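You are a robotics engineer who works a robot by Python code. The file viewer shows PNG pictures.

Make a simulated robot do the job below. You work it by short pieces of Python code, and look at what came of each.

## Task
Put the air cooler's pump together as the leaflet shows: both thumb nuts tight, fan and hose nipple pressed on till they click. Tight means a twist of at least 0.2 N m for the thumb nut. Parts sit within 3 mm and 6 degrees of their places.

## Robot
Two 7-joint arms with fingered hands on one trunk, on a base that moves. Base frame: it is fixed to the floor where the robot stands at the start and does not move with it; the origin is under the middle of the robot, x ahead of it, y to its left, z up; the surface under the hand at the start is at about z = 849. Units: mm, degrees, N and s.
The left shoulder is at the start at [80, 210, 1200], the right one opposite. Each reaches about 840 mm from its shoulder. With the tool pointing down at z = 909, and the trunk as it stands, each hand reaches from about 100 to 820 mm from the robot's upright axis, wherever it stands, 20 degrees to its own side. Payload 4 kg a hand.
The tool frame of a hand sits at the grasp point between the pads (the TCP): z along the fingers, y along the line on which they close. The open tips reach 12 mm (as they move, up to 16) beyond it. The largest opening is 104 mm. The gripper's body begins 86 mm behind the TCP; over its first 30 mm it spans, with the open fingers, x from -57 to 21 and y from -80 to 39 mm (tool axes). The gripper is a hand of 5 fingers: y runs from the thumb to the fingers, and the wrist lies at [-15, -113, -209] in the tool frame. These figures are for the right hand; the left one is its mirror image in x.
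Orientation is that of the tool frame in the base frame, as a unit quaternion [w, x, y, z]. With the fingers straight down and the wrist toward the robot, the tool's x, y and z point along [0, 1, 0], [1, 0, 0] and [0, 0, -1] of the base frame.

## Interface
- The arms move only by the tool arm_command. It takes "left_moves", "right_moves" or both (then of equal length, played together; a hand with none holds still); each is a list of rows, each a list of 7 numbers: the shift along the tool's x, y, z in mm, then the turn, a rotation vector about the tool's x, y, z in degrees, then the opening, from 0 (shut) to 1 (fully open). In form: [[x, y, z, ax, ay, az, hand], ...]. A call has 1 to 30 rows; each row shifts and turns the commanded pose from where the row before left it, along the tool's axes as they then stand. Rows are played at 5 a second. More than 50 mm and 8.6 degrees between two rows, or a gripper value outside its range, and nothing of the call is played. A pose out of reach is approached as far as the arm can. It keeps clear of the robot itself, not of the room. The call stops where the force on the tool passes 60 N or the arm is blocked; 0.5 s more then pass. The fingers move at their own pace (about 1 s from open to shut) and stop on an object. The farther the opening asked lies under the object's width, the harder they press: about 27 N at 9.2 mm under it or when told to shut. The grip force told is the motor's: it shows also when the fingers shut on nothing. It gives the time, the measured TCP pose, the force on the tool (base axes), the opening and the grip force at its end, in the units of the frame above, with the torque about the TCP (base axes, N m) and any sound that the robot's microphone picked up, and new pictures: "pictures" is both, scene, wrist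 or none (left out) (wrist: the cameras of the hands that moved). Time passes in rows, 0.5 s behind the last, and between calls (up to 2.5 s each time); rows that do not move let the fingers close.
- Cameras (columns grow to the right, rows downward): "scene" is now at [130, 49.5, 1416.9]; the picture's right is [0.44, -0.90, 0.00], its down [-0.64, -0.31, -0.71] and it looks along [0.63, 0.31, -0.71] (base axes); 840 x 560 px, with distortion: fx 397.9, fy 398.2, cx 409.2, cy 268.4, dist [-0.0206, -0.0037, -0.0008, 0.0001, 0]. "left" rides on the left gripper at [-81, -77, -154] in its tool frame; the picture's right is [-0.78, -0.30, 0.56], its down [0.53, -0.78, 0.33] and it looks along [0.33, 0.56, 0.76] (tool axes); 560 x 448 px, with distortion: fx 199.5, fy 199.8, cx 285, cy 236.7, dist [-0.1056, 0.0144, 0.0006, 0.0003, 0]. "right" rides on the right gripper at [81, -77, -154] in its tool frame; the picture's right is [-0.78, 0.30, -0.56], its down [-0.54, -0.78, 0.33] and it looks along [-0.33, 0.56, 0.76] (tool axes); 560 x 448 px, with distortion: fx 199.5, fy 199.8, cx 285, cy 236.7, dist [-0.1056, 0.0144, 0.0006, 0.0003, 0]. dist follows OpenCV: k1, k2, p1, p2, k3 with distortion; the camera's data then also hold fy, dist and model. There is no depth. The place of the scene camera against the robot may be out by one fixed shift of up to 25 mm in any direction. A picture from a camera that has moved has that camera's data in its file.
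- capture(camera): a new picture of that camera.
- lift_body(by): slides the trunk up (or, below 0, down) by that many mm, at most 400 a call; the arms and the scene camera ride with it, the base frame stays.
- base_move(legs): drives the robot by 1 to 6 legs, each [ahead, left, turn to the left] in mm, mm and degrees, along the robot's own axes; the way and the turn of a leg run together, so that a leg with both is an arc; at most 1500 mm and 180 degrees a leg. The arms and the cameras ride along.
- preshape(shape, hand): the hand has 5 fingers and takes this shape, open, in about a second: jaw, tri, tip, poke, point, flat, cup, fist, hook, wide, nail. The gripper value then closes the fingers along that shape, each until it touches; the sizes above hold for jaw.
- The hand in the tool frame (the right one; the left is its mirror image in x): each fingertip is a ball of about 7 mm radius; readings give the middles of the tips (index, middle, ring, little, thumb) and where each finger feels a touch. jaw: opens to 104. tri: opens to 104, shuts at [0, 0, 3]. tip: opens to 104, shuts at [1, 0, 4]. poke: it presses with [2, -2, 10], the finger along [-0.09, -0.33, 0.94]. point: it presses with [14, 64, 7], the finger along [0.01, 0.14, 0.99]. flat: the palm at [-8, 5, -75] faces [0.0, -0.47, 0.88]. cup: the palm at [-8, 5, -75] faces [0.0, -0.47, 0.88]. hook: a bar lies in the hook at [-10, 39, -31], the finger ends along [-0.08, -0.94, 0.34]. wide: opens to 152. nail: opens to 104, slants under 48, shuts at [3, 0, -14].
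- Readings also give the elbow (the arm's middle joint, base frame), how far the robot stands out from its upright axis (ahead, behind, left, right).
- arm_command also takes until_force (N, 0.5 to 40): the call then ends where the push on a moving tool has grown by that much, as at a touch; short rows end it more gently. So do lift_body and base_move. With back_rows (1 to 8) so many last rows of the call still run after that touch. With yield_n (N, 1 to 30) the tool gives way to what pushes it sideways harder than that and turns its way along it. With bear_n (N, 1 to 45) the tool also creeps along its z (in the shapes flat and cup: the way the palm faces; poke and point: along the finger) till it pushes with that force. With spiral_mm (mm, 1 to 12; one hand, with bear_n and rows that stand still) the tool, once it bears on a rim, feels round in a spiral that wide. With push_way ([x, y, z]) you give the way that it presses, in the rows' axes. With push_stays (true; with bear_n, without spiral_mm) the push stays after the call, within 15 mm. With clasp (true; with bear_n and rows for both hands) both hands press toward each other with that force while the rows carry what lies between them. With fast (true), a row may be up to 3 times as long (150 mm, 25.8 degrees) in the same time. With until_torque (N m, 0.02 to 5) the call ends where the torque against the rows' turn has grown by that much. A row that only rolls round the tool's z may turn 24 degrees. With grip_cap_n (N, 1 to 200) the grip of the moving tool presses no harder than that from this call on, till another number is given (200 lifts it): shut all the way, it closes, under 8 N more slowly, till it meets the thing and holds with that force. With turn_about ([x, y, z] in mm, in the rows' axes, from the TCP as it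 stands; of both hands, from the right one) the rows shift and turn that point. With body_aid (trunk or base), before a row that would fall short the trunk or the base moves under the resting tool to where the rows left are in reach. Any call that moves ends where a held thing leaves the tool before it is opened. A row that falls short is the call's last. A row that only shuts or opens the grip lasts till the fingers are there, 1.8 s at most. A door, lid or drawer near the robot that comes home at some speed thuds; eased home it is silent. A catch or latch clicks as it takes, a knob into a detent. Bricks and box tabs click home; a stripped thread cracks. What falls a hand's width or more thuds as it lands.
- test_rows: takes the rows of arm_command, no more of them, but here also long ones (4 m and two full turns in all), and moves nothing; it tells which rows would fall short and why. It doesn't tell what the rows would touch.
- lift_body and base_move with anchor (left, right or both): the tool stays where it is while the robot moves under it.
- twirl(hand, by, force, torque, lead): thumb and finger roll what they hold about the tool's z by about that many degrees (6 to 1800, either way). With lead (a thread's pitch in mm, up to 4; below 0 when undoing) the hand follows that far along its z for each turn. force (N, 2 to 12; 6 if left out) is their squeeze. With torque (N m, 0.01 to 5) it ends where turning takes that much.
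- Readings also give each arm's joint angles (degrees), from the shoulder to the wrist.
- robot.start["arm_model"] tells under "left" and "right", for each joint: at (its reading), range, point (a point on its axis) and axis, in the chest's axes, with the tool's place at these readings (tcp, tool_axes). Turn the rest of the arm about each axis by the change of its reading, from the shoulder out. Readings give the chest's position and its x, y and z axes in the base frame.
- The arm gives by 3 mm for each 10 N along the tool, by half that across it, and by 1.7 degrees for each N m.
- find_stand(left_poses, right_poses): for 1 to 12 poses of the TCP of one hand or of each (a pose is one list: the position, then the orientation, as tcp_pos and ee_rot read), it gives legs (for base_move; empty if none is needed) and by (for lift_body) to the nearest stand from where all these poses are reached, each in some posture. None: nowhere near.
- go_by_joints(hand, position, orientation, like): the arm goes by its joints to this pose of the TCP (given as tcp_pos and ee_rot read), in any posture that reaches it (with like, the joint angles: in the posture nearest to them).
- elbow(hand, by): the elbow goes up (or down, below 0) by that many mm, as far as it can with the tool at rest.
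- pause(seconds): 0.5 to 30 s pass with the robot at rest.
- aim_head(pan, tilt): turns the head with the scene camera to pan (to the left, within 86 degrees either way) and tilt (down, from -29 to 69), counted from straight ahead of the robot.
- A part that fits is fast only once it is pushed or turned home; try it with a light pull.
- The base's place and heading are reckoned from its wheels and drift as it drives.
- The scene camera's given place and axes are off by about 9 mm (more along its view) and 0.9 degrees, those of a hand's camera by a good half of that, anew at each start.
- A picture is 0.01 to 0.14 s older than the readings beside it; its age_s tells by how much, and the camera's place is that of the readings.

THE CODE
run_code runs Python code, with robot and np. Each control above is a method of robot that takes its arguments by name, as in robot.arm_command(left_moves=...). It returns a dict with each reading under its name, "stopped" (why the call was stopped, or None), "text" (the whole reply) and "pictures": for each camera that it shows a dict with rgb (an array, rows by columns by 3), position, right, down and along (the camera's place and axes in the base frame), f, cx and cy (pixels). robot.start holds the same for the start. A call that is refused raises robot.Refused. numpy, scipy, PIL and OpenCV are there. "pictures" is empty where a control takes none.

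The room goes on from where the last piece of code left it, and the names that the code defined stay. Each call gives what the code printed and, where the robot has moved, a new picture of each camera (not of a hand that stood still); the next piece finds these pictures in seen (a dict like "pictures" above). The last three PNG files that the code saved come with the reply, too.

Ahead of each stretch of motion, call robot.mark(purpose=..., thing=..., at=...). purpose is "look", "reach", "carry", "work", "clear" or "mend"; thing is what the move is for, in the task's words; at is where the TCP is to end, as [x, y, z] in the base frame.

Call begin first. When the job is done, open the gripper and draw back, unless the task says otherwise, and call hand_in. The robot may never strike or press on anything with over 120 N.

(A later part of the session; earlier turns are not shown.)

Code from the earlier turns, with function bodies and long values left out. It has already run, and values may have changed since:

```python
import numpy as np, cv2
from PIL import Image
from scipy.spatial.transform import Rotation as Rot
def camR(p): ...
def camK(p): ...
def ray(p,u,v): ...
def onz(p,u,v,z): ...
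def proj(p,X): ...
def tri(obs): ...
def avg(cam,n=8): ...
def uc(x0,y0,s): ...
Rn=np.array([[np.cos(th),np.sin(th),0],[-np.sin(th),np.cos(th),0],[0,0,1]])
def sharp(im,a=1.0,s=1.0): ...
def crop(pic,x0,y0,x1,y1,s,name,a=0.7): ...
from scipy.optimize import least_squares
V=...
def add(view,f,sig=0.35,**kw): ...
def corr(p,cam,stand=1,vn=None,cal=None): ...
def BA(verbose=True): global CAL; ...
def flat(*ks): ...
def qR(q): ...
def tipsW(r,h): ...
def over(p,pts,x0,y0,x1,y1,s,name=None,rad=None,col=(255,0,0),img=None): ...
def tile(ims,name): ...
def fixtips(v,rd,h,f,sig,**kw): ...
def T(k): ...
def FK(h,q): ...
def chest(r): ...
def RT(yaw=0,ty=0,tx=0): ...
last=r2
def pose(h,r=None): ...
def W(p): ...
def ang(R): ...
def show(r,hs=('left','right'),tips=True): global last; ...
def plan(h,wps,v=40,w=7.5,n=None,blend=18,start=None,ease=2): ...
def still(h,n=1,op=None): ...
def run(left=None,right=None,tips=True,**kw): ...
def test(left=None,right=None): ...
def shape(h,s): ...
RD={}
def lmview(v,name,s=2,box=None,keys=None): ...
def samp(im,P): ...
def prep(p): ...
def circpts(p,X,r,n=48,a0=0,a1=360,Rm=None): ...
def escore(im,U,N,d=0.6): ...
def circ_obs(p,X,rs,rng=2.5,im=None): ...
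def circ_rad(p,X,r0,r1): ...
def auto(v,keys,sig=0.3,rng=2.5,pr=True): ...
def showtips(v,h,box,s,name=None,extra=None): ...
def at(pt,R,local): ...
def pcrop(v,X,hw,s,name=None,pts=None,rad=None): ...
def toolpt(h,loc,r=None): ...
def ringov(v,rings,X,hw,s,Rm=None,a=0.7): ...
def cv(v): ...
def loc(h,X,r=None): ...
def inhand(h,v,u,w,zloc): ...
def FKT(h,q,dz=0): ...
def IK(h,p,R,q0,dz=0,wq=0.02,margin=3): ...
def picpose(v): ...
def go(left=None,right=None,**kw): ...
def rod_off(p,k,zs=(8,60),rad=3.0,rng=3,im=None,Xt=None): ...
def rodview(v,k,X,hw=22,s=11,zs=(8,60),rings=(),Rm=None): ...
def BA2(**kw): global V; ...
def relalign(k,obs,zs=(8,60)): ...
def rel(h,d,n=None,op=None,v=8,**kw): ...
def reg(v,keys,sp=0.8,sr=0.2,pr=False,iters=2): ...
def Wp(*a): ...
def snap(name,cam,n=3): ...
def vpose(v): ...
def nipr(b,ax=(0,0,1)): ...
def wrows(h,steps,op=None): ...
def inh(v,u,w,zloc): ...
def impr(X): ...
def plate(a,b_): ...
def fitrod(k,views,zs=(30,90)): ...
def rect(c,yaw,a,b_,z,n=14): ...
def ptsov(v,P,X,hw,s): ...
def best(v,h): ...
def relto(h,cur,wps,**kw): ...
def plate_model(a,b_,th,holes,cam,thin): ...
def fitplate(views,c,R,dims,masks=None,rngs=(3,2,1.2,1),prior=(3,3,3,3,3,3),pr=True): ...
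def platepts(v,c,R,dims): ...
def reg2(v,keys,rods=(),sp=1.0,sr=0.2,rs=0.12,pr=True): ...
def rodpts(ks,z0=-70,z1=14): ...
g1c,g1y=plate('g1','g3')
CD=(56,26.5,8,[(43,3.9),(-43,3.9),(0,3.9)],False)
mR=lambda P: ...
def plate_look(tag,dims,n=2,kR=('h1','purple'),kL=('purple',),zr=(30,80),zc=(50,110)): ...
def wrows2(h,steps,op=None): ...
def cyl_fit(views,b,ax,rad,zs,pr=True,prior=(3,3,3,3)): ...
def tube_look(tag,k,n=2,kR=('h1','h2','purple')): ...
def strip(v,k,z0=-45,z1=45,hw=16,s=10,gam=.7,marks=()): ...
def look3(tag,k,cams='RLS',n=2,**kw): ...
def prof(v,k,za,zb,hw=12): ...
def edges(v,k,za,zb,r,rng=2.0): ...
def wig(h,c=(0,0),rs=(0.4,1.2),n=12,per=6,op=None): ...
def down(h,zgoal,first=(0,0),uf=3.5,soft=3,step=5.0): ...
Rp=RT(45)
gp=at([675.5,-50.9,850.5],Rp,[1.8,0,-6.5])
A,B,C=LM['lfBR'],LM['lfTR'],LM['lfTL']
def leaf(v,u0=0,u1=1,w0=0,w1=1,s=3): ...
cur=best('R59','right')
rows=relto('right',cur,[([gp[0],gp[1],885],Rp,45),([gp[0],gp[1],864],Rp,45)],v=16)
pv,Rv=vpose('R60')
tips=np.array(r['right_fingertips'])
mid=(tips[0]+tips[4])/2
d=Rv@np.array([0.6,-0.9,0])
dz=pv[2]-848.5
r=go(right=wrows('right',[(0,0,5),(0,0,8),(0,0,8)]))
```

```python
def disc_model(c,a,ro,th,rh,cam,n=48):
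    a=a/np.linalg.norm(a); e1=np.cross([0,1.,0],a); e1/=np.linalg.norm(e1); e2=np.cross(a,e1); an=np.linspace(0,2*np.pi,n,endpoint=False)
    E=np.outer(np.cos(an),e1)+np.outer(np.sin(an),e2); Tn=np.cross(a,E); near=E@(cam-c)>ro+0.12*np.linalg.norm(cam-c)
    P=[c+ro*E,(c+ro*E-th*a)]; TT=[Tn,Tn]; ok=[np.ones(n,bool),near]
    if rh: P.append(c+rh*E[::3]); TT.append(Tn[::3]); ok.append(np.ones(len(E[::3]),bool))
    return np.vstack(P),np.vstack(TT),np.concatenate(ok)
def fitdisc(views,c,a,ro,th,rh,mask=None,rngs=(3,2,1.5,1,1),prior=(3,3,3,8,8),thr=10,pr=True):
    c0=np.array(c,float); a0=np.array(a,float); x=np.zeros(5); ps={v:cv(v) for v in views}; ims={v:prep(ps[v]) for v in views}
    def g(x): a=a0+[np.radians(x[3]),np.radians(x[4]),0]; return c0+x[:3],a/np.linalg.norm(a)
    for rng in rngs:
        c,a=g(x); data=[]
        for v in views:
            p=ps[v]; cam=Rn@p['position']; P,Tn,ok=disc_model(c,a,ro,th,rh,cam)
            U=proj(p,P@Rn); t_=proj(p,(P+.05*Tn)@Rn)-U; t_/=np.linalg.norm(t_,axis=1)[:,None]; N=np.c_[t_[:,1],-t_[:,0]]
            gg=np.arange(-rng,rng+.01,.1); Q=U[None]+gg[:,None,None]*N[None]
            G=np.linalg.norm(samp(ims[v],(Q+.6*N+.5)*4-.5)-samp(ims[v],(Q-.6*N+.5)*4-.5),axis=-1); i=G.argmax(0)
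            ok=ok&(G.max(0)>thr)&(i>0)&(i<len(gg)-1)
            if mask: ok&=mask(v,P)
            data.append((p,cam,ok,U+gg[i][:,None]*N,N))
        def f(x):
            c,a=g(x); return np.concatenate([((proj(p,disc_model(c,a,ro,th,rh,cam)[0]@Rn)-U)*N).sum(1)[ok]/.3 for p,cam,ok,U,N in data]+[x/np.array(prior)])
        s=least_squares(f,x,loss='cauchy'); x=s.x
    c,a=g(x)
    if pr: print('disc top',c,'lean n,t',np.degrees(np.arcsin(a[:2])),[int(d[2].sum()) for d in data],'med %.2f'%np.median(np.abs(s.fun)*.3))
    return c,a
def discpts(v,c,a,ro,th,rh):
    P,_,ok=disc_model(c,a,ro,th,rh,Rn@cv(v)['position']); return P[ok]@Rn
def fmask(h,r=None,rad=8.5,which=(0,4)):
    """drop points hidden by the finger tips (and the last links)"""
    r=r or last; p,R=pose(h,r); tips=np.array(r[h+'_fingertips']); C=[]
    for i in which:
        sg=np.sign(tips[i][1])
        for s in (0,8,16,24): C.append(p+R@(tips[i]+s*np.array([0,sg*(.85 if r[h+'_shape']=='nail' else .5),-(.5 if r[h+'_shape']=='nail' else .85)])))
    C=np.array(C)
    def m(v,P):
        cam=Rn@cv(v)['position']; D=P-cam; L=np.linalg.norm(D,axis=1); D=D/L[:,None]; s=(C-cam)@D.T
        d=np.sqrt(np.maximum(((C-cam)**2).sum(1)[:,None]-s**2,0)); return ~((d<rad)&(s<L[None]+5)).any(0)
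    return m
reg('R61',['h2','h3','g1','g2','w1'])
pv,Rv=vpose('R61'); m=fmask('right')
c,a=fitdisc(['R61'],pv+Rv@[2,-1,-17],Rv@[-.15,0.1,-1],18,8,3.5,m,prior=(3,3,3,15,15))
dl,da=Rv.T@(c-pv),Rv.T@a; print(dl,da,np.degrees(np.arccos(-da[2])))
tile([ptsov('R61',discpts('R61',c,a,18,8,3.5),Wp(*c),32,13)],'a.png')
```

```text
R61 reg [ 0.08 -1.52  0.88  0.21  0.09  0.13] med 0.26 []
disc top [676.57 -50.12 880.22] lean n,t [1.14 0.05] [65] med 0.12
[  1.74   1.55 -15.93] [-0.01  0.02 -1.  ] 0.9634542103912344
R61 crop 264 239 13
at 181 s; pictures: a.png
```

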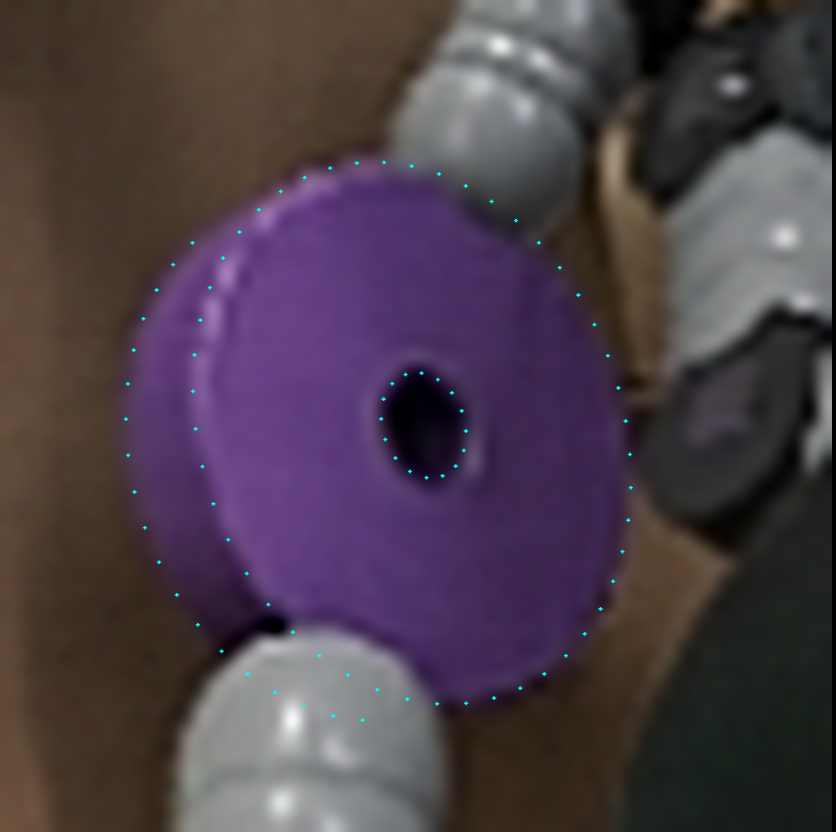

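```python
def hover(h,k,R,lbot,gap): return at(T(k)+[0,0,gap],R,lbot)
tgt=hover('right','rodC',Rp,dl-8*da,6); print(tgt)
robot.mark(purpose='carry',thing='purple disc onto the shaft',at=W(tgt))
rows=plan('right',[([678,-48,1000],Rp),([680,-10,1078],Rp),([tgt[0],tgt[1]-8,1078],Rp),(tgt+[0,0,6],Rp),(tgt,Rp)],v=36,blend=14)
print(len(rows)); r=go(right=rows)
KL=['w1','w2','nut2','sp2','nut1','sp1']
def disc_look(tag,h,k,dl,da,ro,th,rh,keys=None,n=2,zr=(20,70),hw=(30,30,24),rods=None):
    H,O=('R','L') if h=='right' else ('L','R'); cams={'R':'right','L':'left','S':'scene'}; keys=keys or {}
    for c in (H,O,'S'): snap(c+tag,cams[c],n)
    for c in (H,O,'S'): reg2(c+tag,keys.get(c,KL),(rods or {}).get(c,[(k,zr)]))
    pv,Rv=vpose(H+tag); c0,a0=pv+Rv@dl,Rv@da; print('from hand pose, bottom - tip',c0-th*a0-T(k))
    m=fmask(h); c,a=fitdisc([H+tag,O+tag,'S'+tag],c0,a0,ro,th,rh,m,prior=(2,2,2,4,4)); print('fit bottom - tip',c-th*a-T(k))
    RP=rodpts([k],z0=-60,z1=c[2]-T(k)[2]+1)
    tile([ptsov(v,np.vstack([discpts(v,c,a,ro,th,rh),RP]),Wp(*c)-[0,0,8],w_,int(510/2/w_)) for v,w_ in zip((H+tag,O+tag,'S'+tag),hw)],'b.png')
    tile([strip(v,k,z0=-50,z1=40,hw=int(ro+5),s=int(255/int(ro+5))) for v in (H+tag,O+tag,'S'+tag)],'a.png')
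    return c,a
c,a=disc_look('62','right','rodC',dl,da,18,8,3.7,keys={'R':KL+['g1','g2']},zr=(35,85))
```

```text
[ 684.56   84.87 1057.11]
12
t=184.1 stopped=None
right T [ 684.15   86.52 1055.1 ] yaw,ty,tx [44.84 -0.11 -0.02] F [-0.68 -0.39  0.  ] M [-0.03  0.02  0.02] open 30.3 grip 6.0 nail
  tips [[1.9, 21.9, -13.7], [-8.2, -2.5, -58.9], [-24.7, -4.7, -65.0], [-37.1, -4.5, -70.6], [2.3, -23.8, -15.3]] q [26.4, 59.5, -82.0, 99.9, 45.5, -67.9, 24.9] elb [ 518.96 -282.63 1196.7 ]
  >> right_touch: [[0.3, 17.0, -12.4], -, -, -, [2.4, -17.6, -14.4]]
  >> right joints allow a turn about the tool's z of: [150.0, -180.0]
R62 reg [-1.66  0.81  7.23 -0.43 -0.01  0.01] med 0.37 [('w1', 0.7), ('w2', 0.8)] rods [-0.]
L62 reg [-0.98 -0.01 -0.18  0.06  0.05  0.1 ] med 0.22 [('w1', 0.7), ('w2', 0.9)] rods [-0.03]
S62 reg [-0.   -0.68  0.52  0.01  0.03  0.08] med 0.17 [] rods [-0.08]
from hand pose, bottom - tip [-1.51  1.16 12.03]
disc top [ 682.37   88.31 1079.92] lean n,t [-0.64 -1.01] [70, 44, 26] med 0.33
fit bottom - tip [-1.84  1.3  12.88]
R62 crop 260 243 8
L62 crop 285 46 8
S62 crop 365 245 10
R62 right of picture = (n,t) [-0.05 -1.  ]
L62 right of picture = (n,t) [-0.89 -0.47]
S62 right of picture = (n,t) [ 0.1 -1. ]
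at 184 s; pictures: scene, right, b.png, a.png
```

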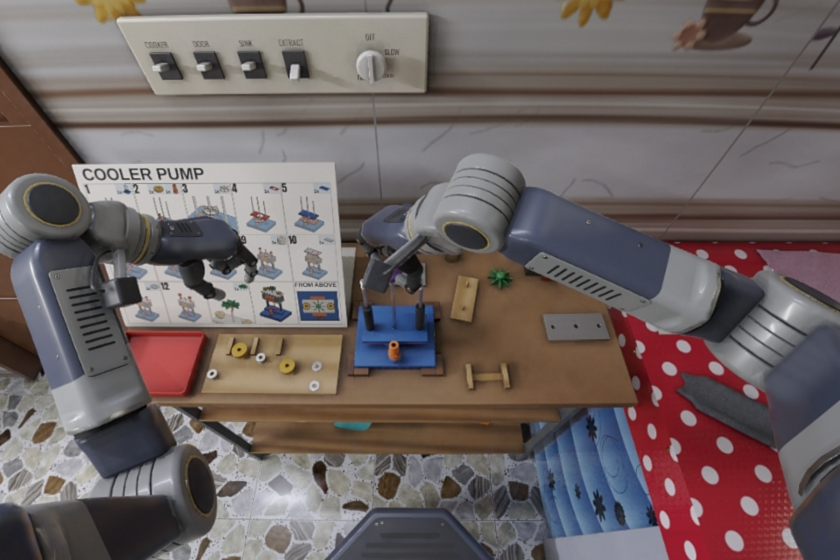

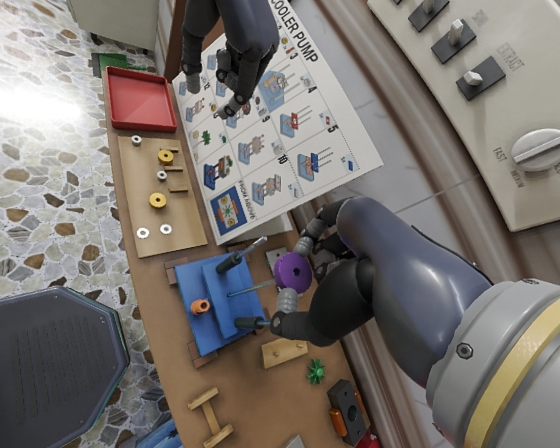

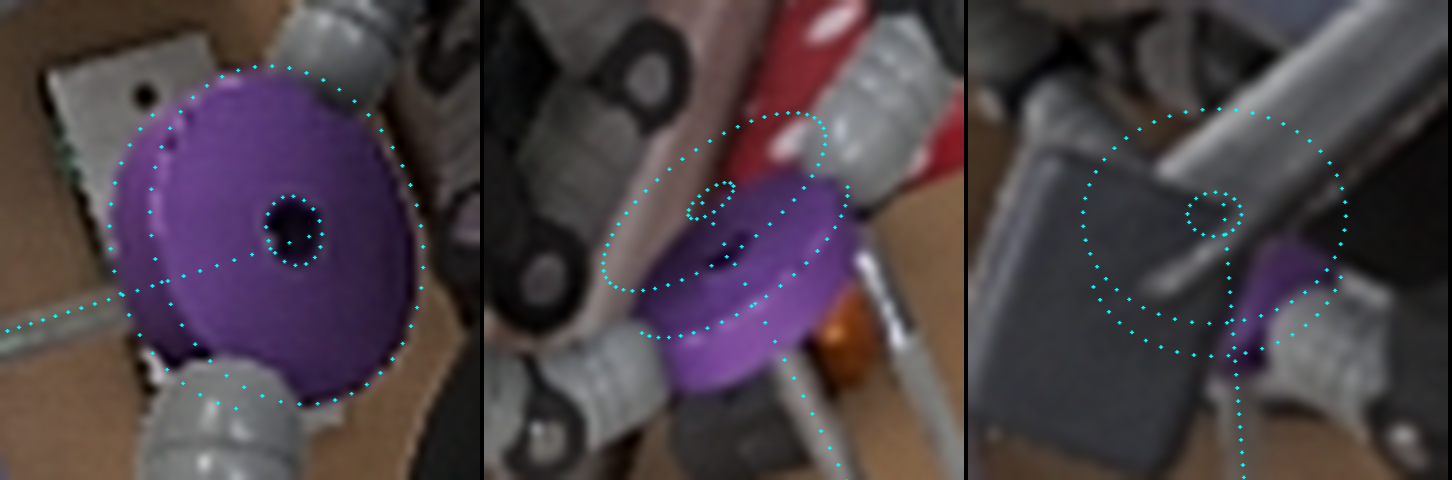

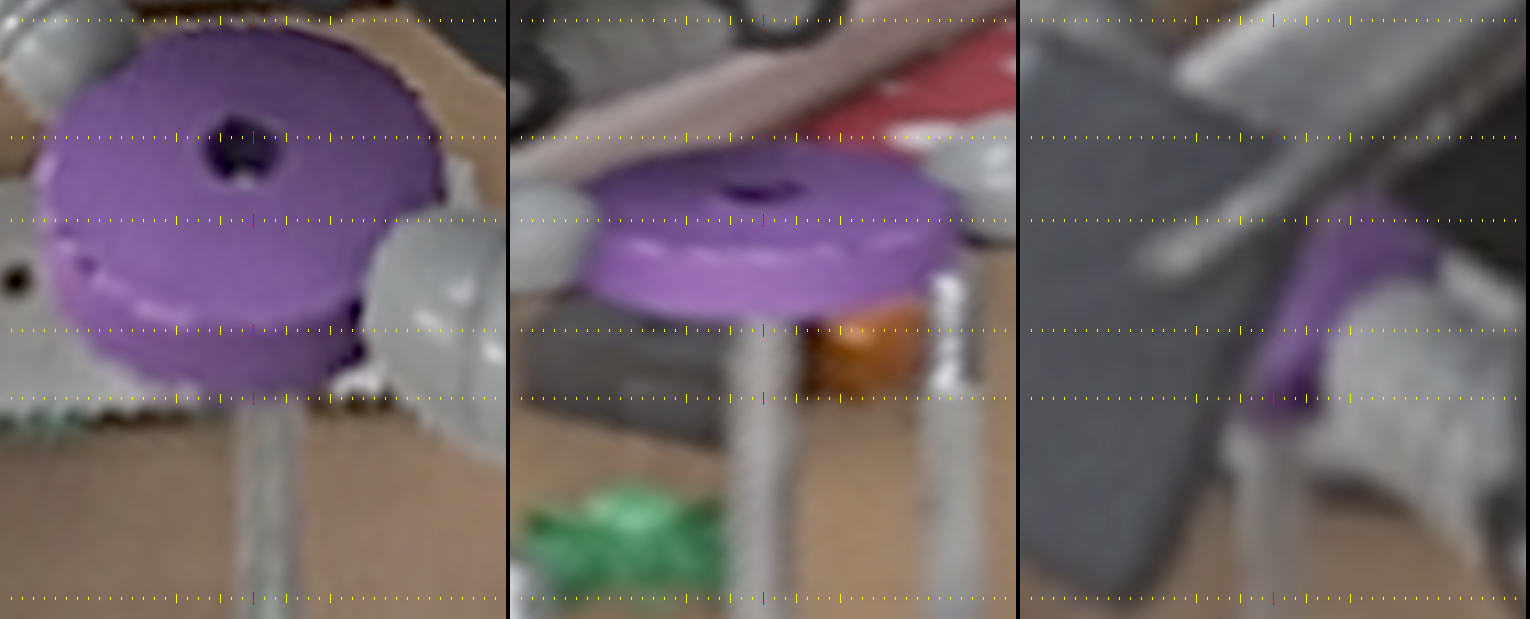

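```python
r=go(right=wrows('right',[(0.8,-2.2,-1.5)]),tips=False)
look3('63','rodC',cams='RL',z0=-60,z1=35,hw=22,s=16)
```

```text
t=184.6 stopped=None
right T [ 684.49   84.58 1054.  ] yaw,ty,tx [44.84 -0.11 -0.02] F [0.01 0.32 0.3 ] M [0.02 0.   0.02] open 30.3 grip 6.0 nail
  >> right_touch: [[0.6, 17.4, -11.7], -, -, -, [2.4, -17.9, -14.0]]
  >> right joints allow a turn about the tool's z of: [150.0, -180.0]
R63 right of picture = (n,t) [-0.04 -1.  ]
L63 right of picture = (n,t) [-0.89 -0.46]
at 185 s; pictures: scene, a.png
```

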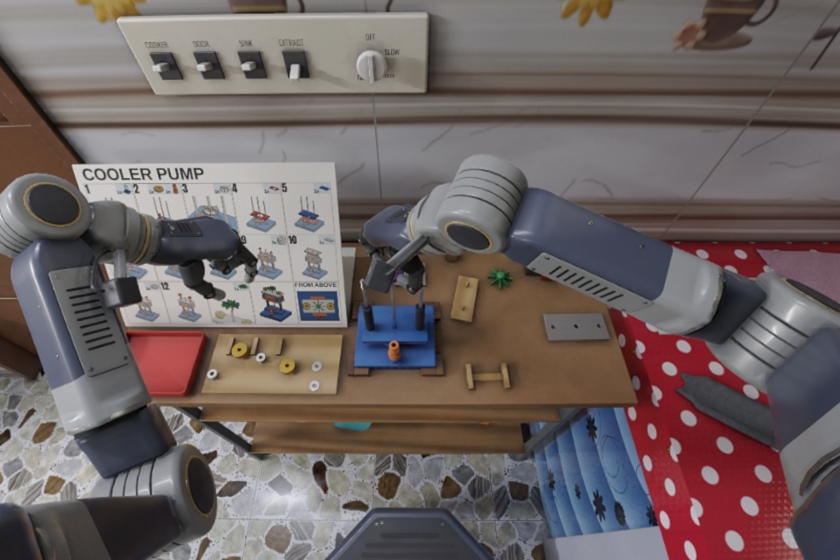

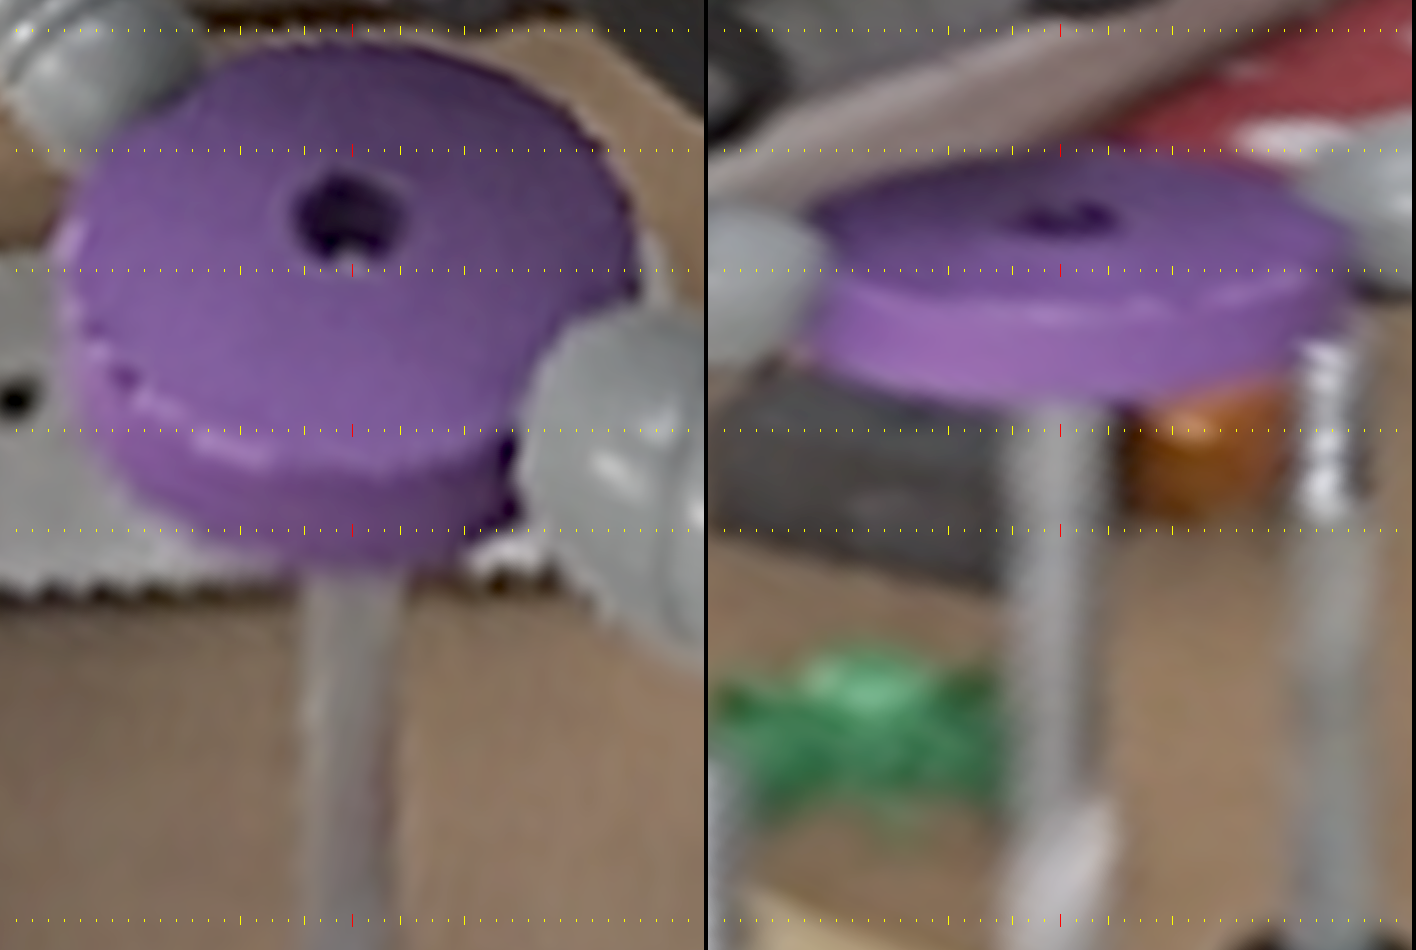

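```python
r=down('right',1003,(0.3,-0.2),uf=3.0)
```

```text
t=187.5 stopped=None
right T [ 686.13   83.54 1004.5 ] yaw,ty,tx [44.84 -0.11 -0.02] F [1.05 1.96 0.6 ] M [-0.05  0.02 -0.01] open 30.3 grip 6.1 nail
  >> right_touch: [[0.1, 16.5, -10.6], -, -, -, [3.6, -17.3, -14.3]]
  >> right joints allow a turn about the tool's z of: [90.0, -170.0]
at 188 s; pictures: scene, right
```

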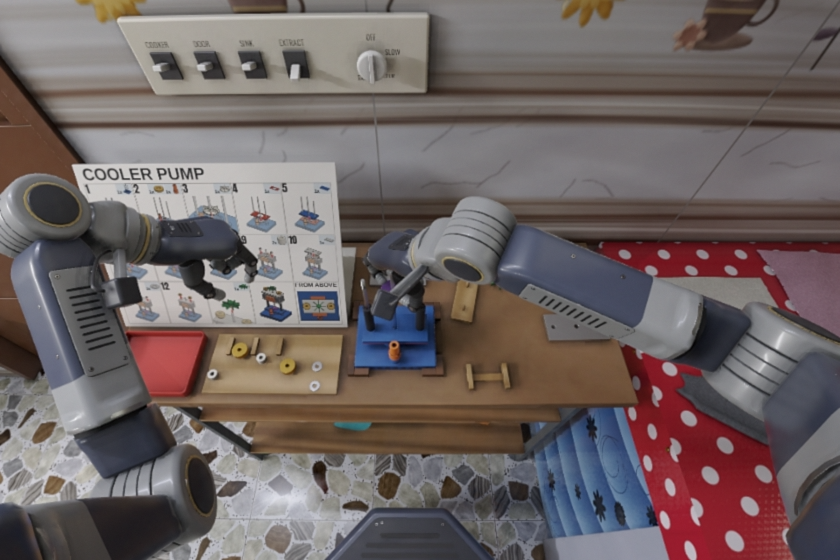

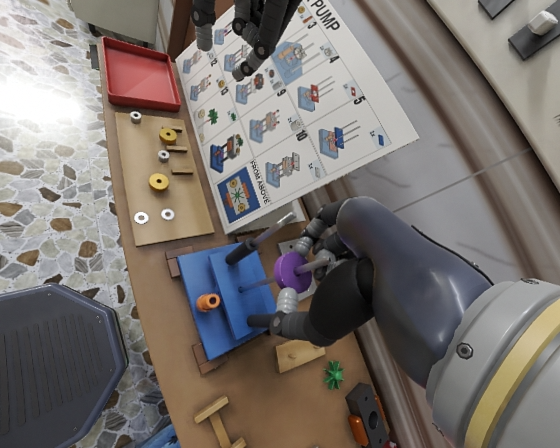

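```python
seen_=set()
for v,r_ in RD.items():
    for h in ('left','right'):
        key=(h,r_[h+'_shape'],r_[h+'_opening'])
        if key in seen_: continue
        seen_.add(key); t_=r_[h+'_fingertips']
        if r_[h+'_shape'] in('nail',) or (r_[h+'_shape']=='tri' and r_[h+'_opening']>30):
            print(v,key,'grip',r_[h+'_gripper_force'],t_[0],t_[1],t_[4],r_.get(h+'_touch'),np.round(pose(h,r_)[0][2],1),ang(pose(h,r_)[1]))
```

```text
L2 ('left', 'nail', 29.6) grip 0.0 [-2.0, 22.0, -14.2] [9.9, -3.5, -46.9] [-2.5, -23.0, -15.3] None 901.3 [-34.99   0.04  -0.32]
L2 ('right', 'nail', 47.2) grip 0.0 [1.3, 31.2, -13.6] [-9.0, -3.1, -47.3] [1.4, -30.6, -14.5] None 1020.1 [44.84  0.11  0.02]
L3 ('right', 'nail', 46.9) grip 0.1 [1.3, 31.2, -13.6] [-9.0, -3.1, -47.3] [1.4, -30.6, -14.5] None 1020.5 [44.84  0.11  0.02]
L6 ('left', 'nail', 11.4) grip 4.8 [-3.0, 12.4, -13.2] [9.1, -3.5, -54.9] [-2.7, -14.6, -15.3] [[-1.0, 7.1, -7.8], None, None, None, [-2.9, -9.2, -8.6]] 850.1 [48.1  -0.23 -0.04]
L7 ('left', 'nail', 10.9) grip 5.2 [-3.0, 12.4, -13.2] [9.4, -2.5, -57.1] [-2.7, -14.6, -15.3] [[-1.9, 8.0, -7.8], None, None, None, [-2.7, -8.7, -8.1]] 886.9 [48.23 -0.23 -0.04]
L9 ('left', 'nail', 9.2) grip 4.8 [-3.0, 12.4, -13.2] [9.4, -2.5, -57.1] [-2.8, -14.6, -15.4] [[-0.5, 6.7, -6.7], None, None, None, [-4.0, -9.7, -8.4]] 997.6 [10.88 -0.1  -0.06]
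L12 ('left', 'nail', 8.9) grip 4.6 [-3.2, 11.2, -13.0] [9.4, -2.5, -57.1] [-2.0, -15.0, -15.1] [[-2.5, 6.9, -7.2], None, None, None, [-3.1, -9.6, -7.4]] 1005.0 [-44.95  -0.1    0.06]
R21 ('right', 'nail', 39.3) grip 3.4 [1.5, 25.7, -13.5] [-9.0, -3.1, -47.3] [1.8, -26.1, -14.7] [[3.2, 21.6, -7.5], None, None, None, [3.1, -20.0, -8.7]] 843.4 [67.26  0.    0.  ]
R22 ('right', 'nail', 35.4) grip 2.9 [1.6, 25.3, -14.2] [-9.1, -3.0, -55.2] [1.8, -26.1, -14.7] [[-1.6, 20.6, -8.1], None, None, None, [4.6, -21.0, -8.3]] 870.4 [67.26 -0.    0.11]
R25 ('right', 'nail', 34.8) grip 3.1 [2.6, 24.4, -14.9] [-9.2, -3.2, -53.1] [1.8, -26.1, -14.7] [[-1.1, 19.9, -7.8], None, None, None, [-0.6, -19.4, -7.6]] 1002.6 [45.31 -0.25  0.06]
R26 ('right', 'tri', 94.7) grip 0.0 [7.9, 57.6, 2.5] [-9.4, 55.1, 4.5] [0.3, -58.4, 1.3] None 903.8 [ 1.82  0.06 -0.1 ]
R27 ('right', 'tri', 65.9) grip 0.1 [8.1, 39.6, 4.6] [-8.5, 40.0, 4.6] [1.1, -39.8, 3.1] None 864.8 [1.72 0.   0.  ]
R28 ('right', 'tri', 49.6) grip 8.5 [8.6, 32.3, 4.2] [-8.9, 31.6, 3.8] [-0.1, -31.7, 3.1] [[9.9, 26.9, 4.0], [-8.3, 27.1, 4.6], None, None, [-0.1, -27.4, 3.8]] 866.9 [1.72 0.   0.  ]
R29 ('right', 'tri', 42.4) grip 7.6 [9.2, 29.2, 3.6] [-7.7, 28.1, 4.2] [0.4, -28.4, 3.7] [[8.0, 22.6, 3.9], [-7.7, 23.8, 4.3], None, None, [-5.2, -28.8, 11.0]] 893.8 [1.72 0.   0.  ]
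R30 ('right', 'tri', 41.8) grip 5.0 [8.0, 28.5, 4.2] [-8.2, 29.5, 4.3] [0.4, -28.4, 3.7] [[8.2, 24.6, 5.3], [-9.0, 24.5, 4.9], None, None, [-3.7, -30.3, 10.9]] 914.8 [1.73 0.1  0.06]
R31 ('right', 'tri', 42.1) grip 5.4 [8.0, 28.5, 4.2] [-8.2, 29.5, 4.3] [0.5, -27.9, 2.6] [[8.0, 24.4, 5.0], [-9.1, 23.4, 5.2], None, None, [-3.9, -29.5, 11.2]] 1059.3 [0.61 0.01 6.27]
R32 ('right', 'tri', 40.8) grip 1.8 [8.8, 29.4, 4.4] [-8.2, 28.3, 4.2] [1.6, -29.4, 3.3] [[8.7, 23.3, 5.8], [-7.9, 23.3, 5.7], None, None, [-3.7, -29.9, 10.5]] 1054.0 [0.52 0.   6.26]
R33 ('right', 'tri', 42.2) grip 4.9 [7.6, 27.7, 4.0] [-9.5, 28.2, 4.5] [-0.3, -29.3, 1.9] [[8.0, 22.2, 4.4], [-8.9, 23.1, 4.1], None, None, [-5.1, -31.5, 10.8]] 995.6 [0.52 0.03 6.42]
R35 ('right', 'tri', 61.9) grip 0.0 [9.0, 38.6, 4.2] [-8.9, 38.2, 4.2] [-0.6, -39.5, 2.4] [None, [-11.3, 37.8, 11.7], None, None, [4.1, -44.0, 12.4]] 862.4 [ 0.33  0.07 -0.09]
R36 ('right', 'tri', 51.1) grip 6.7 [9.2, 28.8, 3.6] [-9.4, 28.5, 3.8] [0.0, -38.8, 2.4] [[11.5, 26.2, 7.6], [-11.1, 25.1, 8.2], None, None, [0.6, -34.6, 5.8]] 861.8 [ 0.42  0.04 -0.25]
R37 ('right', 'tri', 47.9) grip 7.1 [9.2, 28.8, 3.6] [-9.4, 29.8, 3.8] [0.8, -34.7, 2.6] [[8.9, 23.3, 4.2], [-9.2, 26.0, 3.4], None, None, [0.5, -30.3, 4.9]] 881.1 [0.33 0.   0.  ]
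R39 ('right', 'tri', 47.6) grip 6.5 [9.2, 28.8, 3.6] [-9.4, 29.8, 3.8] [0.8, -34.7, 2.6] [[8.7, 23.5, 4.1], [-8.9, 25.1, 4.6], None, None, [0.2, -29.8, 5.6]] 1078.6 [-0.49  0.83  1.  ]
R40 ('right', 'tri', 30.7) grip 6.2 [9.3, 21.3, 4.1] [-8.7, 20.8, 3.0] [1.5, -19.5, 2.7] [[8.7, 15.1, 4.9], [-9.4, 15.6, 5.4], None, None, [1.4, -11.4, 3.7]] 1061.5 [-0.9   0.86  1.17]
R42 ('right', 'tri', 39.4) grip 0.1 [8.1, 27.9, 3.6] [-8.8, 28.7, 3.6] [0.3, -28.3, 3.4] None 1059.2 [-0.9   0.79  1.26]
R43 ('right', 'tri', 33.5) grip 0.1 [9.0, 23.2, 4.8] [-8.3, 22.4, 2.9] [-0.3, -24.0, 3.9] None 960.5 [29.93 -0.14 -0.29]
R55 ('right', 'tri', 34.3) grip 0.1 [9.3, 24.4, 4.3] [-9.2, 23.4, 2.2] [-0.3, -24.8, 2.9] None 923.5 [44.95  0.06  0.25]
R59 ('right', 'nail', 93.3) grip 0.0 [-0.3, 53.6, 3.6] [-8.8, -3.6, -43.2] [-0.1, -58.5, 0.9] None 927.5 [44.84 -0.17 -0.27]
R60 ('right', 'nail', 42.1) grip 0.0 [0.7, 27.7, -13.8] [-9.2, -4.4, -49.3] [1.1, -27.5, -13.7] None 863.0 [45.31  0.2   0.16]
R61 ('right', 'nail', 30.7) grip 5.7 [1.9, 21.9, -13.7] [-8.2, -2.5, -58.9] [2.3, -23.8, -15.3] [[0.6, 16.8, -11.5], None, None, None, [3.3, -17.9, -14.6]] 864.0 [45.31  0.09  0.14]
R62 ('right', 'nail', 30.3) grip 6.0 [1.9, 21.9, -13.7] [-8.2, -2.5, -58.9] [2.3, -23.8, -15.3] [[0.3, 17.0, -12.4], None, None, None, [2.4, -17.6, -14.4]] 1055.1 [44.84 -0.11 -0.02]
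at 188 s; pictures: none, as the robot has not moved
```

```python
robot.mark(purpose='clear',thing='purple disc',at=W([685,85,1075]))
r=go(right=wrows('right',[(0.1,0.4,0)],54))
Rg=RT(g1y); gg=at([g1c[0],g1c[1],851.4],Rg,[1.3,0,-7]); print(g1c,g1y,gg)
p,R=pose('right')
robot.mark(purpose='reach',thing='first grey plate',at=W(gg))
rows=plan('right',[([685,85,1055],R,54),([685,80,1085],R,54),([690,-10,1080],RT(35),58),([gg[0],-215,950],Rg,60),([gg[0],gg[1],900],Rg,60),([gg[0],gg[1],878],Rg,60)],v=40,blend=14)
print(len(rows)); r=go(right=rows)
snap('R64','right',2); snap('S64','scene',2)
```

```text
t=189.0 stopped=None
right T [ 685.73   83.05 1002.9 ] yaw,ty,tx [44.84 -0.11 -0.02] F [ 0.32 -0.01  0.3 ] M [-0.02 -0.02 -0.02] open 54.0 grip 0.0 nail
  tips [[0.6, 34.7, -9.8], [-8.9, -3.9, -49.1], [-24.5, -5.8, -57.6], [-36.2, -8.8, -62.5], [0.0, -35.0, -11.5]] q [28.7, 53.9, -87.3, 96.2, 40.3, -61.2, 23.0] elb [ 501.74 -282.72 1173.3 ]
  >> right joints allow a turn about the tool's z of: [90.0, -170.0]
  >> heard: thud
[ 707.04 -246.96  859.47] 1.557958777925452 [ 707.07 -248.26  844.4 ]
15
t=192.5 stopped=None
right T [ 706.44 -248.38  880.4 ] yaw,ty,tx [1.73 0.06 0.32] F [-0.07 -0.19 -0.2 ] M [ 0.02 -0.04 -0.01] open 59.8 grip 0.1 nail
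  tips [[0.4, 36.9, -5.1], [-8.5, -3.8, -47.2], [-24.6, -6.7, -55.1], [-36.2, -8.8, -62.5], [0.9, -38.0, -6.2]] q [81.8, 42.3, -101.9, 86.6, 30.7, -43.9, 19.0] elb [ 310.6  -358.84 1130.3 ]
  >> right joints allow a turn about the tool's z of: [180.0, -160.0]
at 193 s; pictures: scene, right
```

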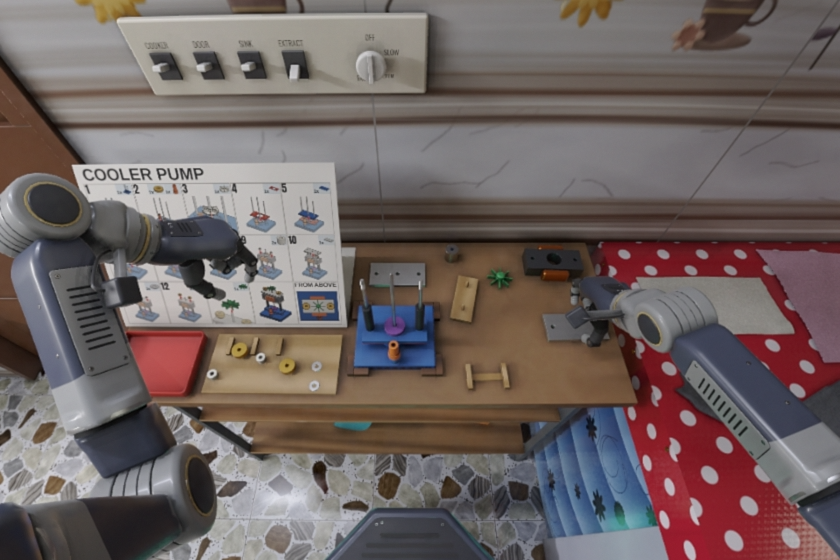

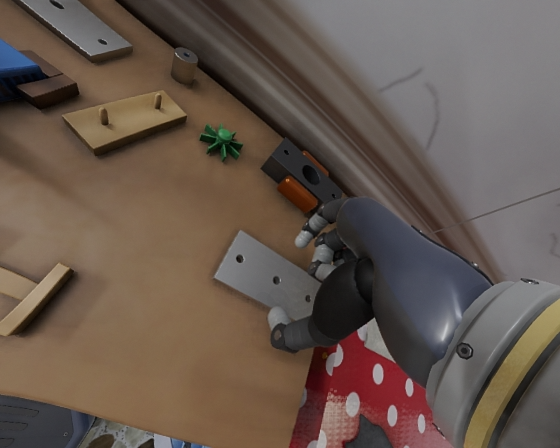

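```python
reg('R64',['g1','g2','rotor','st1','h3','stC'])
pv,Rv=vpose('R64'); print(pv,ang(Rv))
m0=fmask('right')
Rpl=Rot.from_euler('z',g1y,degrees=True).as_matrix()
mk={'R64':lambda P:(P[:,1]>-20)&m0('R64',g1c+P@Rpl.T)}
c1,R1=fitplate(['R64'],g1c,Rpl,CD,mk,prior=(2,2,.5,.3,.3,2))
print(Rv.T@(c1-pv))
tile([ptsov('R64',platepts('R64',c1,R1,CD),Wp(*c1),72,7)],'a.png')
```

```text
R64 reg [-0.9  -0.    0.5   0.11 -0.02  0.09] med 0.12 []
[ 705.8  -246.59  880.17] [1.83 0.17 0.21]
fit c [ 708.18 -248.2   857.16] rot(n,t,z) [-1.59 -2.17  0.73] npts [53] med 0.13
[-1.75  2.41 23.  ]
R64 crop 203 207 7
at 193 s; pictures: a.png
```

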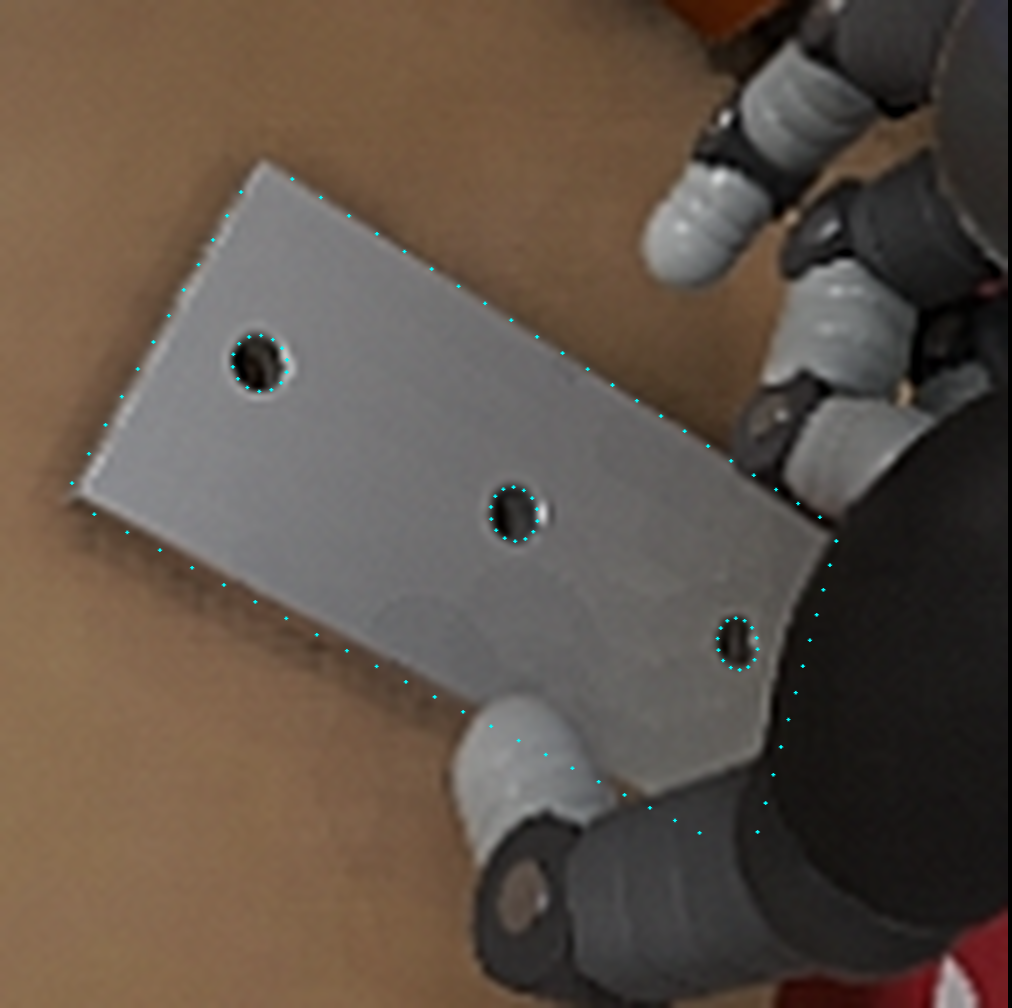

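```python
cur=best('R64','right'); tg=np.array([707.0,-247.9,862]); d=tg-cur
r=go(right=wrows2('right',[(d[0]*.6,d[1]*.6,d[2]*.5,0,0,-0.2),(d[0]*.4,d[1]*.4,d[2]*.35),(0,0,d[2]*.15)],56),tips=True)
snap('R65','right',2); reg('R65',['g1','g2','rotor','st1','h3','stC'])
pv,Rv=vpose('R65'); print(pv,ang(Rv),Rv.T@(g1c-pv))
Image.fromarray(crop(V['R65'][0],200,190,360,350,6,None)).save('a.png')
```

```text
t=193.6 stopped=None
right T [ 707.61 -248.39  862.7 ] yaw,ty,tx [1.73 0.06 0.32] F [-0.1   0.89 -0.6 ] M [-0.01  0.01  0.01] open 57.4 grip 0.1 nail
  tips [[0.0, 32.8, -7.4], [-8.8, -4.1, -48.8], [-25.0, -7.2, -56.8], [-37.0, -7.6, -63.0], [-0.4, -32.5, -7.7]] q [81.1, 40.8, -102.2, 83.1, 29.9, -41.2, 18.3] elb [ 306.48 -349.29 1124.3 ]
  >> right joints allow a turn about the tool's z of: [180.0, -20.0]
R65 reg [-2.45  0.79  0.68  0.21 -0.12  0.25] med 0.19 [('rotor', 0.8)]
[ 707.31 -246.93  860.97] [1.85 0.24 0.2 ] [-0.03 -0.26  1.5 ]
at 194 s; pictures: scene, right, a.png
```

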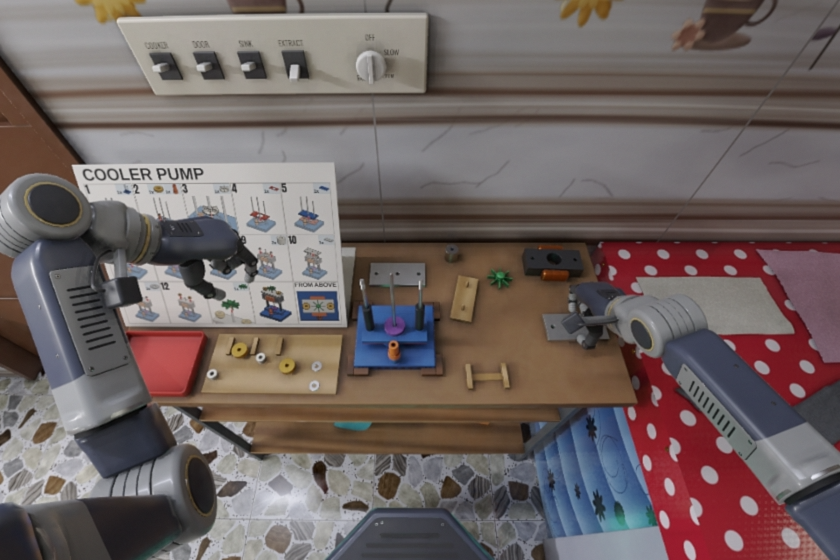

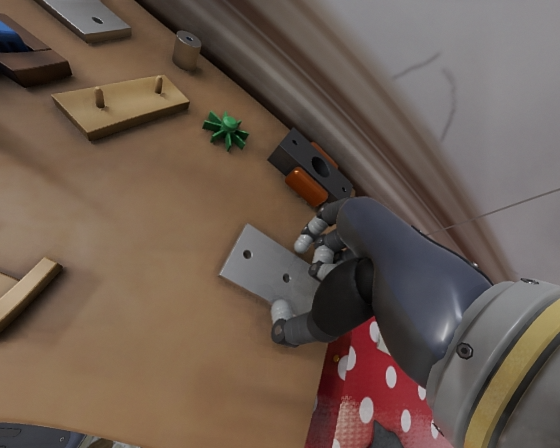

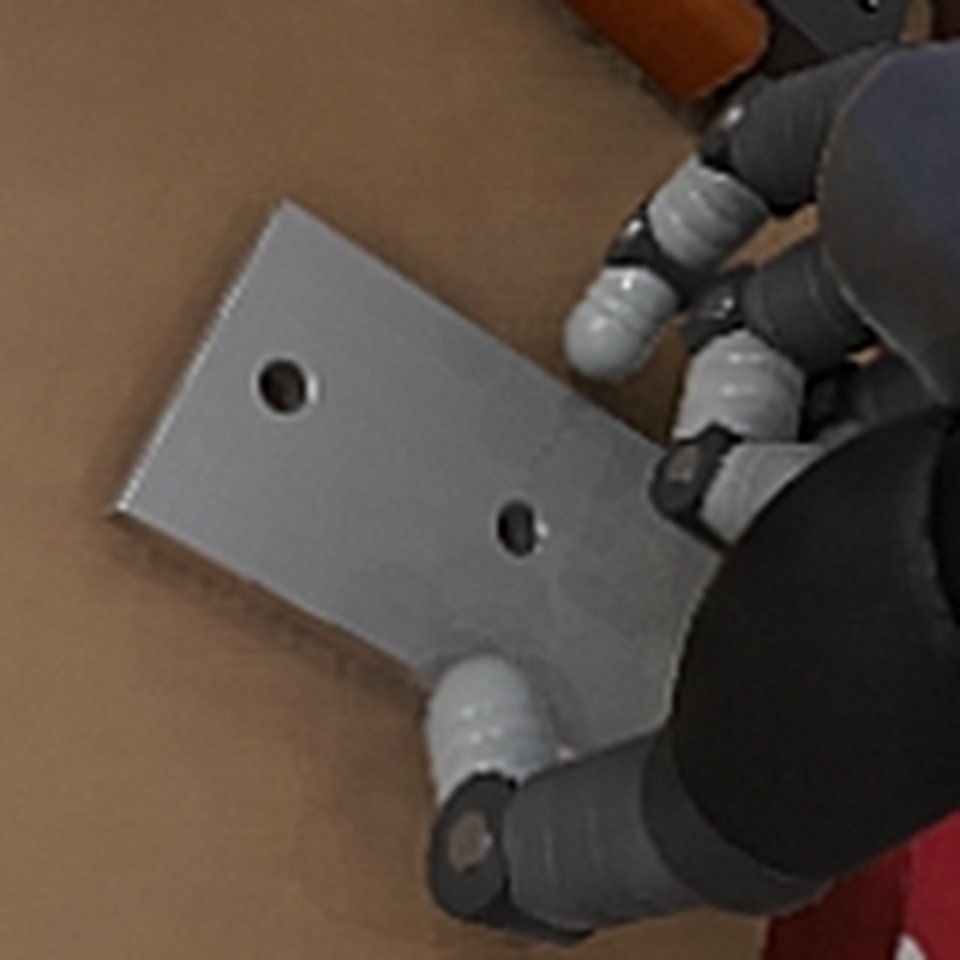

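```python
q=robot.capture(camera='right'); print(q['text'][:1500]); print(q.keys())
```

```text
taken
dict_keys(['stopped', 'text', 'taken', 'pictures'])
at 194 s; pictures: none, as the robot has not moved
```

```python
r=go(right=wrows('right',[(-0.3,-0.3,-3),(0,0,-3),(0,0,-3),(0,0,-2),(0,0,-2),(0,0,-2),(0,0,-1.5)]),until_force=4)
```

```text
t=195.2 stopped=stopped in row 6 (right hand): the force on the tool changed by as much as was asked; the commanded pose now lies on the row's line, as far along as the tool got
right T [ 707.24 -249.1   850.9 ] yaw,ty,tx [1.73 0.06 0.32] F [ 0.87  0.32 -0.1 ] M [ 0.03 -0.    0.03] open 55.4 grip 0.0 nail
  tips [[0.2, 35.3, -7.7], [-9.3, -4.6, -47.5], [-24.5, -7.4, -55.2], [-36.5, -8.1, -62.2], [-0.2, -35.5, -9.3]] q [81.1, 40.0, -102.6, 81.3, 29.6, -39.6, 17.7] elb [ 309.3  -350.02 1123.  ]
  >> right joints allow a turn about the tool's z of: [170.0, -20.0]
  >> stopped in row 6 (right hand): the force on the tool changed by as much as was asked; the commanded pose now lies on the row's line, as far along as the tool got
at 195 s; pictures: scene, right
```

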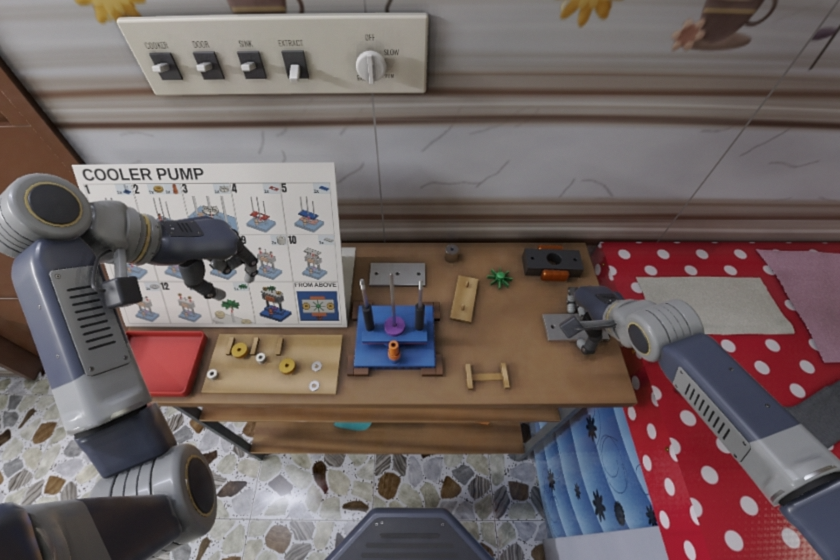

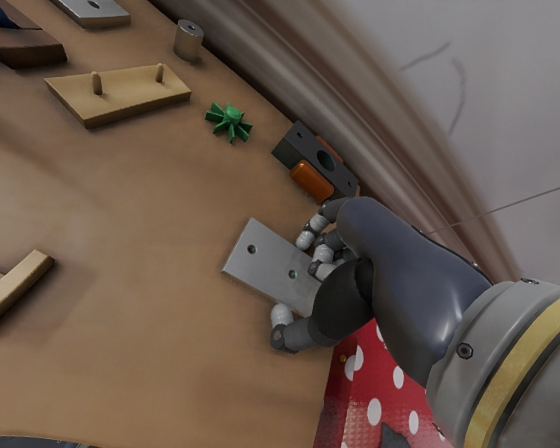

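```python
r=run(right=wrows('right',[(0,0,-2),(0,0,-1.5),(0,0,0)],50),bear_n=5)
r=run(right=still('right',1,0),bear_n=5,grip_cap_n=14)
```

```text
t=196.3 stopped=None
right T [ 708.9  -248.65  848.1 ] yaw,ty,tx [1.73 0.03 0.16] F [ 0.39 -0.68  5.2 ] M [-0.01  0.05  0.  ] open 53.8 grip 5.9 nail
  tips [[-0.2, 32.2, -10.0], [-9.2, -3.8, -52.8], [-25.0, -7.7, -61.0], [-36.2, -7.2, -66.3], [-0.3, -34.1, -10.0]] q [80.7, 39.8, -102.3, 80.7, 29.5, -39.1, 17.6] elb [ 309.65 -347.06 1123.8 ]
  >> right_touch: [[1.0, 27.5, -7.2], -, -, -, [-2.4, -29.2, -5.1]]
  >> right joints allow a turn about the tool's z of: [170.0, -20.0]
t=197.0 stopped=None
right T [ 709.31 -249.55  848.1 ] yaw,ty,tx [1.73 0.13 0.22] F [0.21 0.56 2.9 ] M [-0.02  0.04 -0.01] open 53.3 grip 14.3 nail
  tips [[1.5, 30.8, -10.0], [-8.8, -3.7, -57.4], [-24.7, -5.3, -64.6], [-37.8, -5.9, -70.0], [-0.5, -32.5, -11.0]] q [80.8, 39.7, -102.5, 80.6, 29.5, -39.0, 17.6] elb [ 309.65 -347.06 1123.8 ]
  >> right_touch: [[1.7, 27.5, -9.8], -, -, -, [0.2, -27.2, -9.1]]
  >> right joints allow a turn about the tool's z of: [170.0, -20.0]
at 197 s; pictures: scene
```

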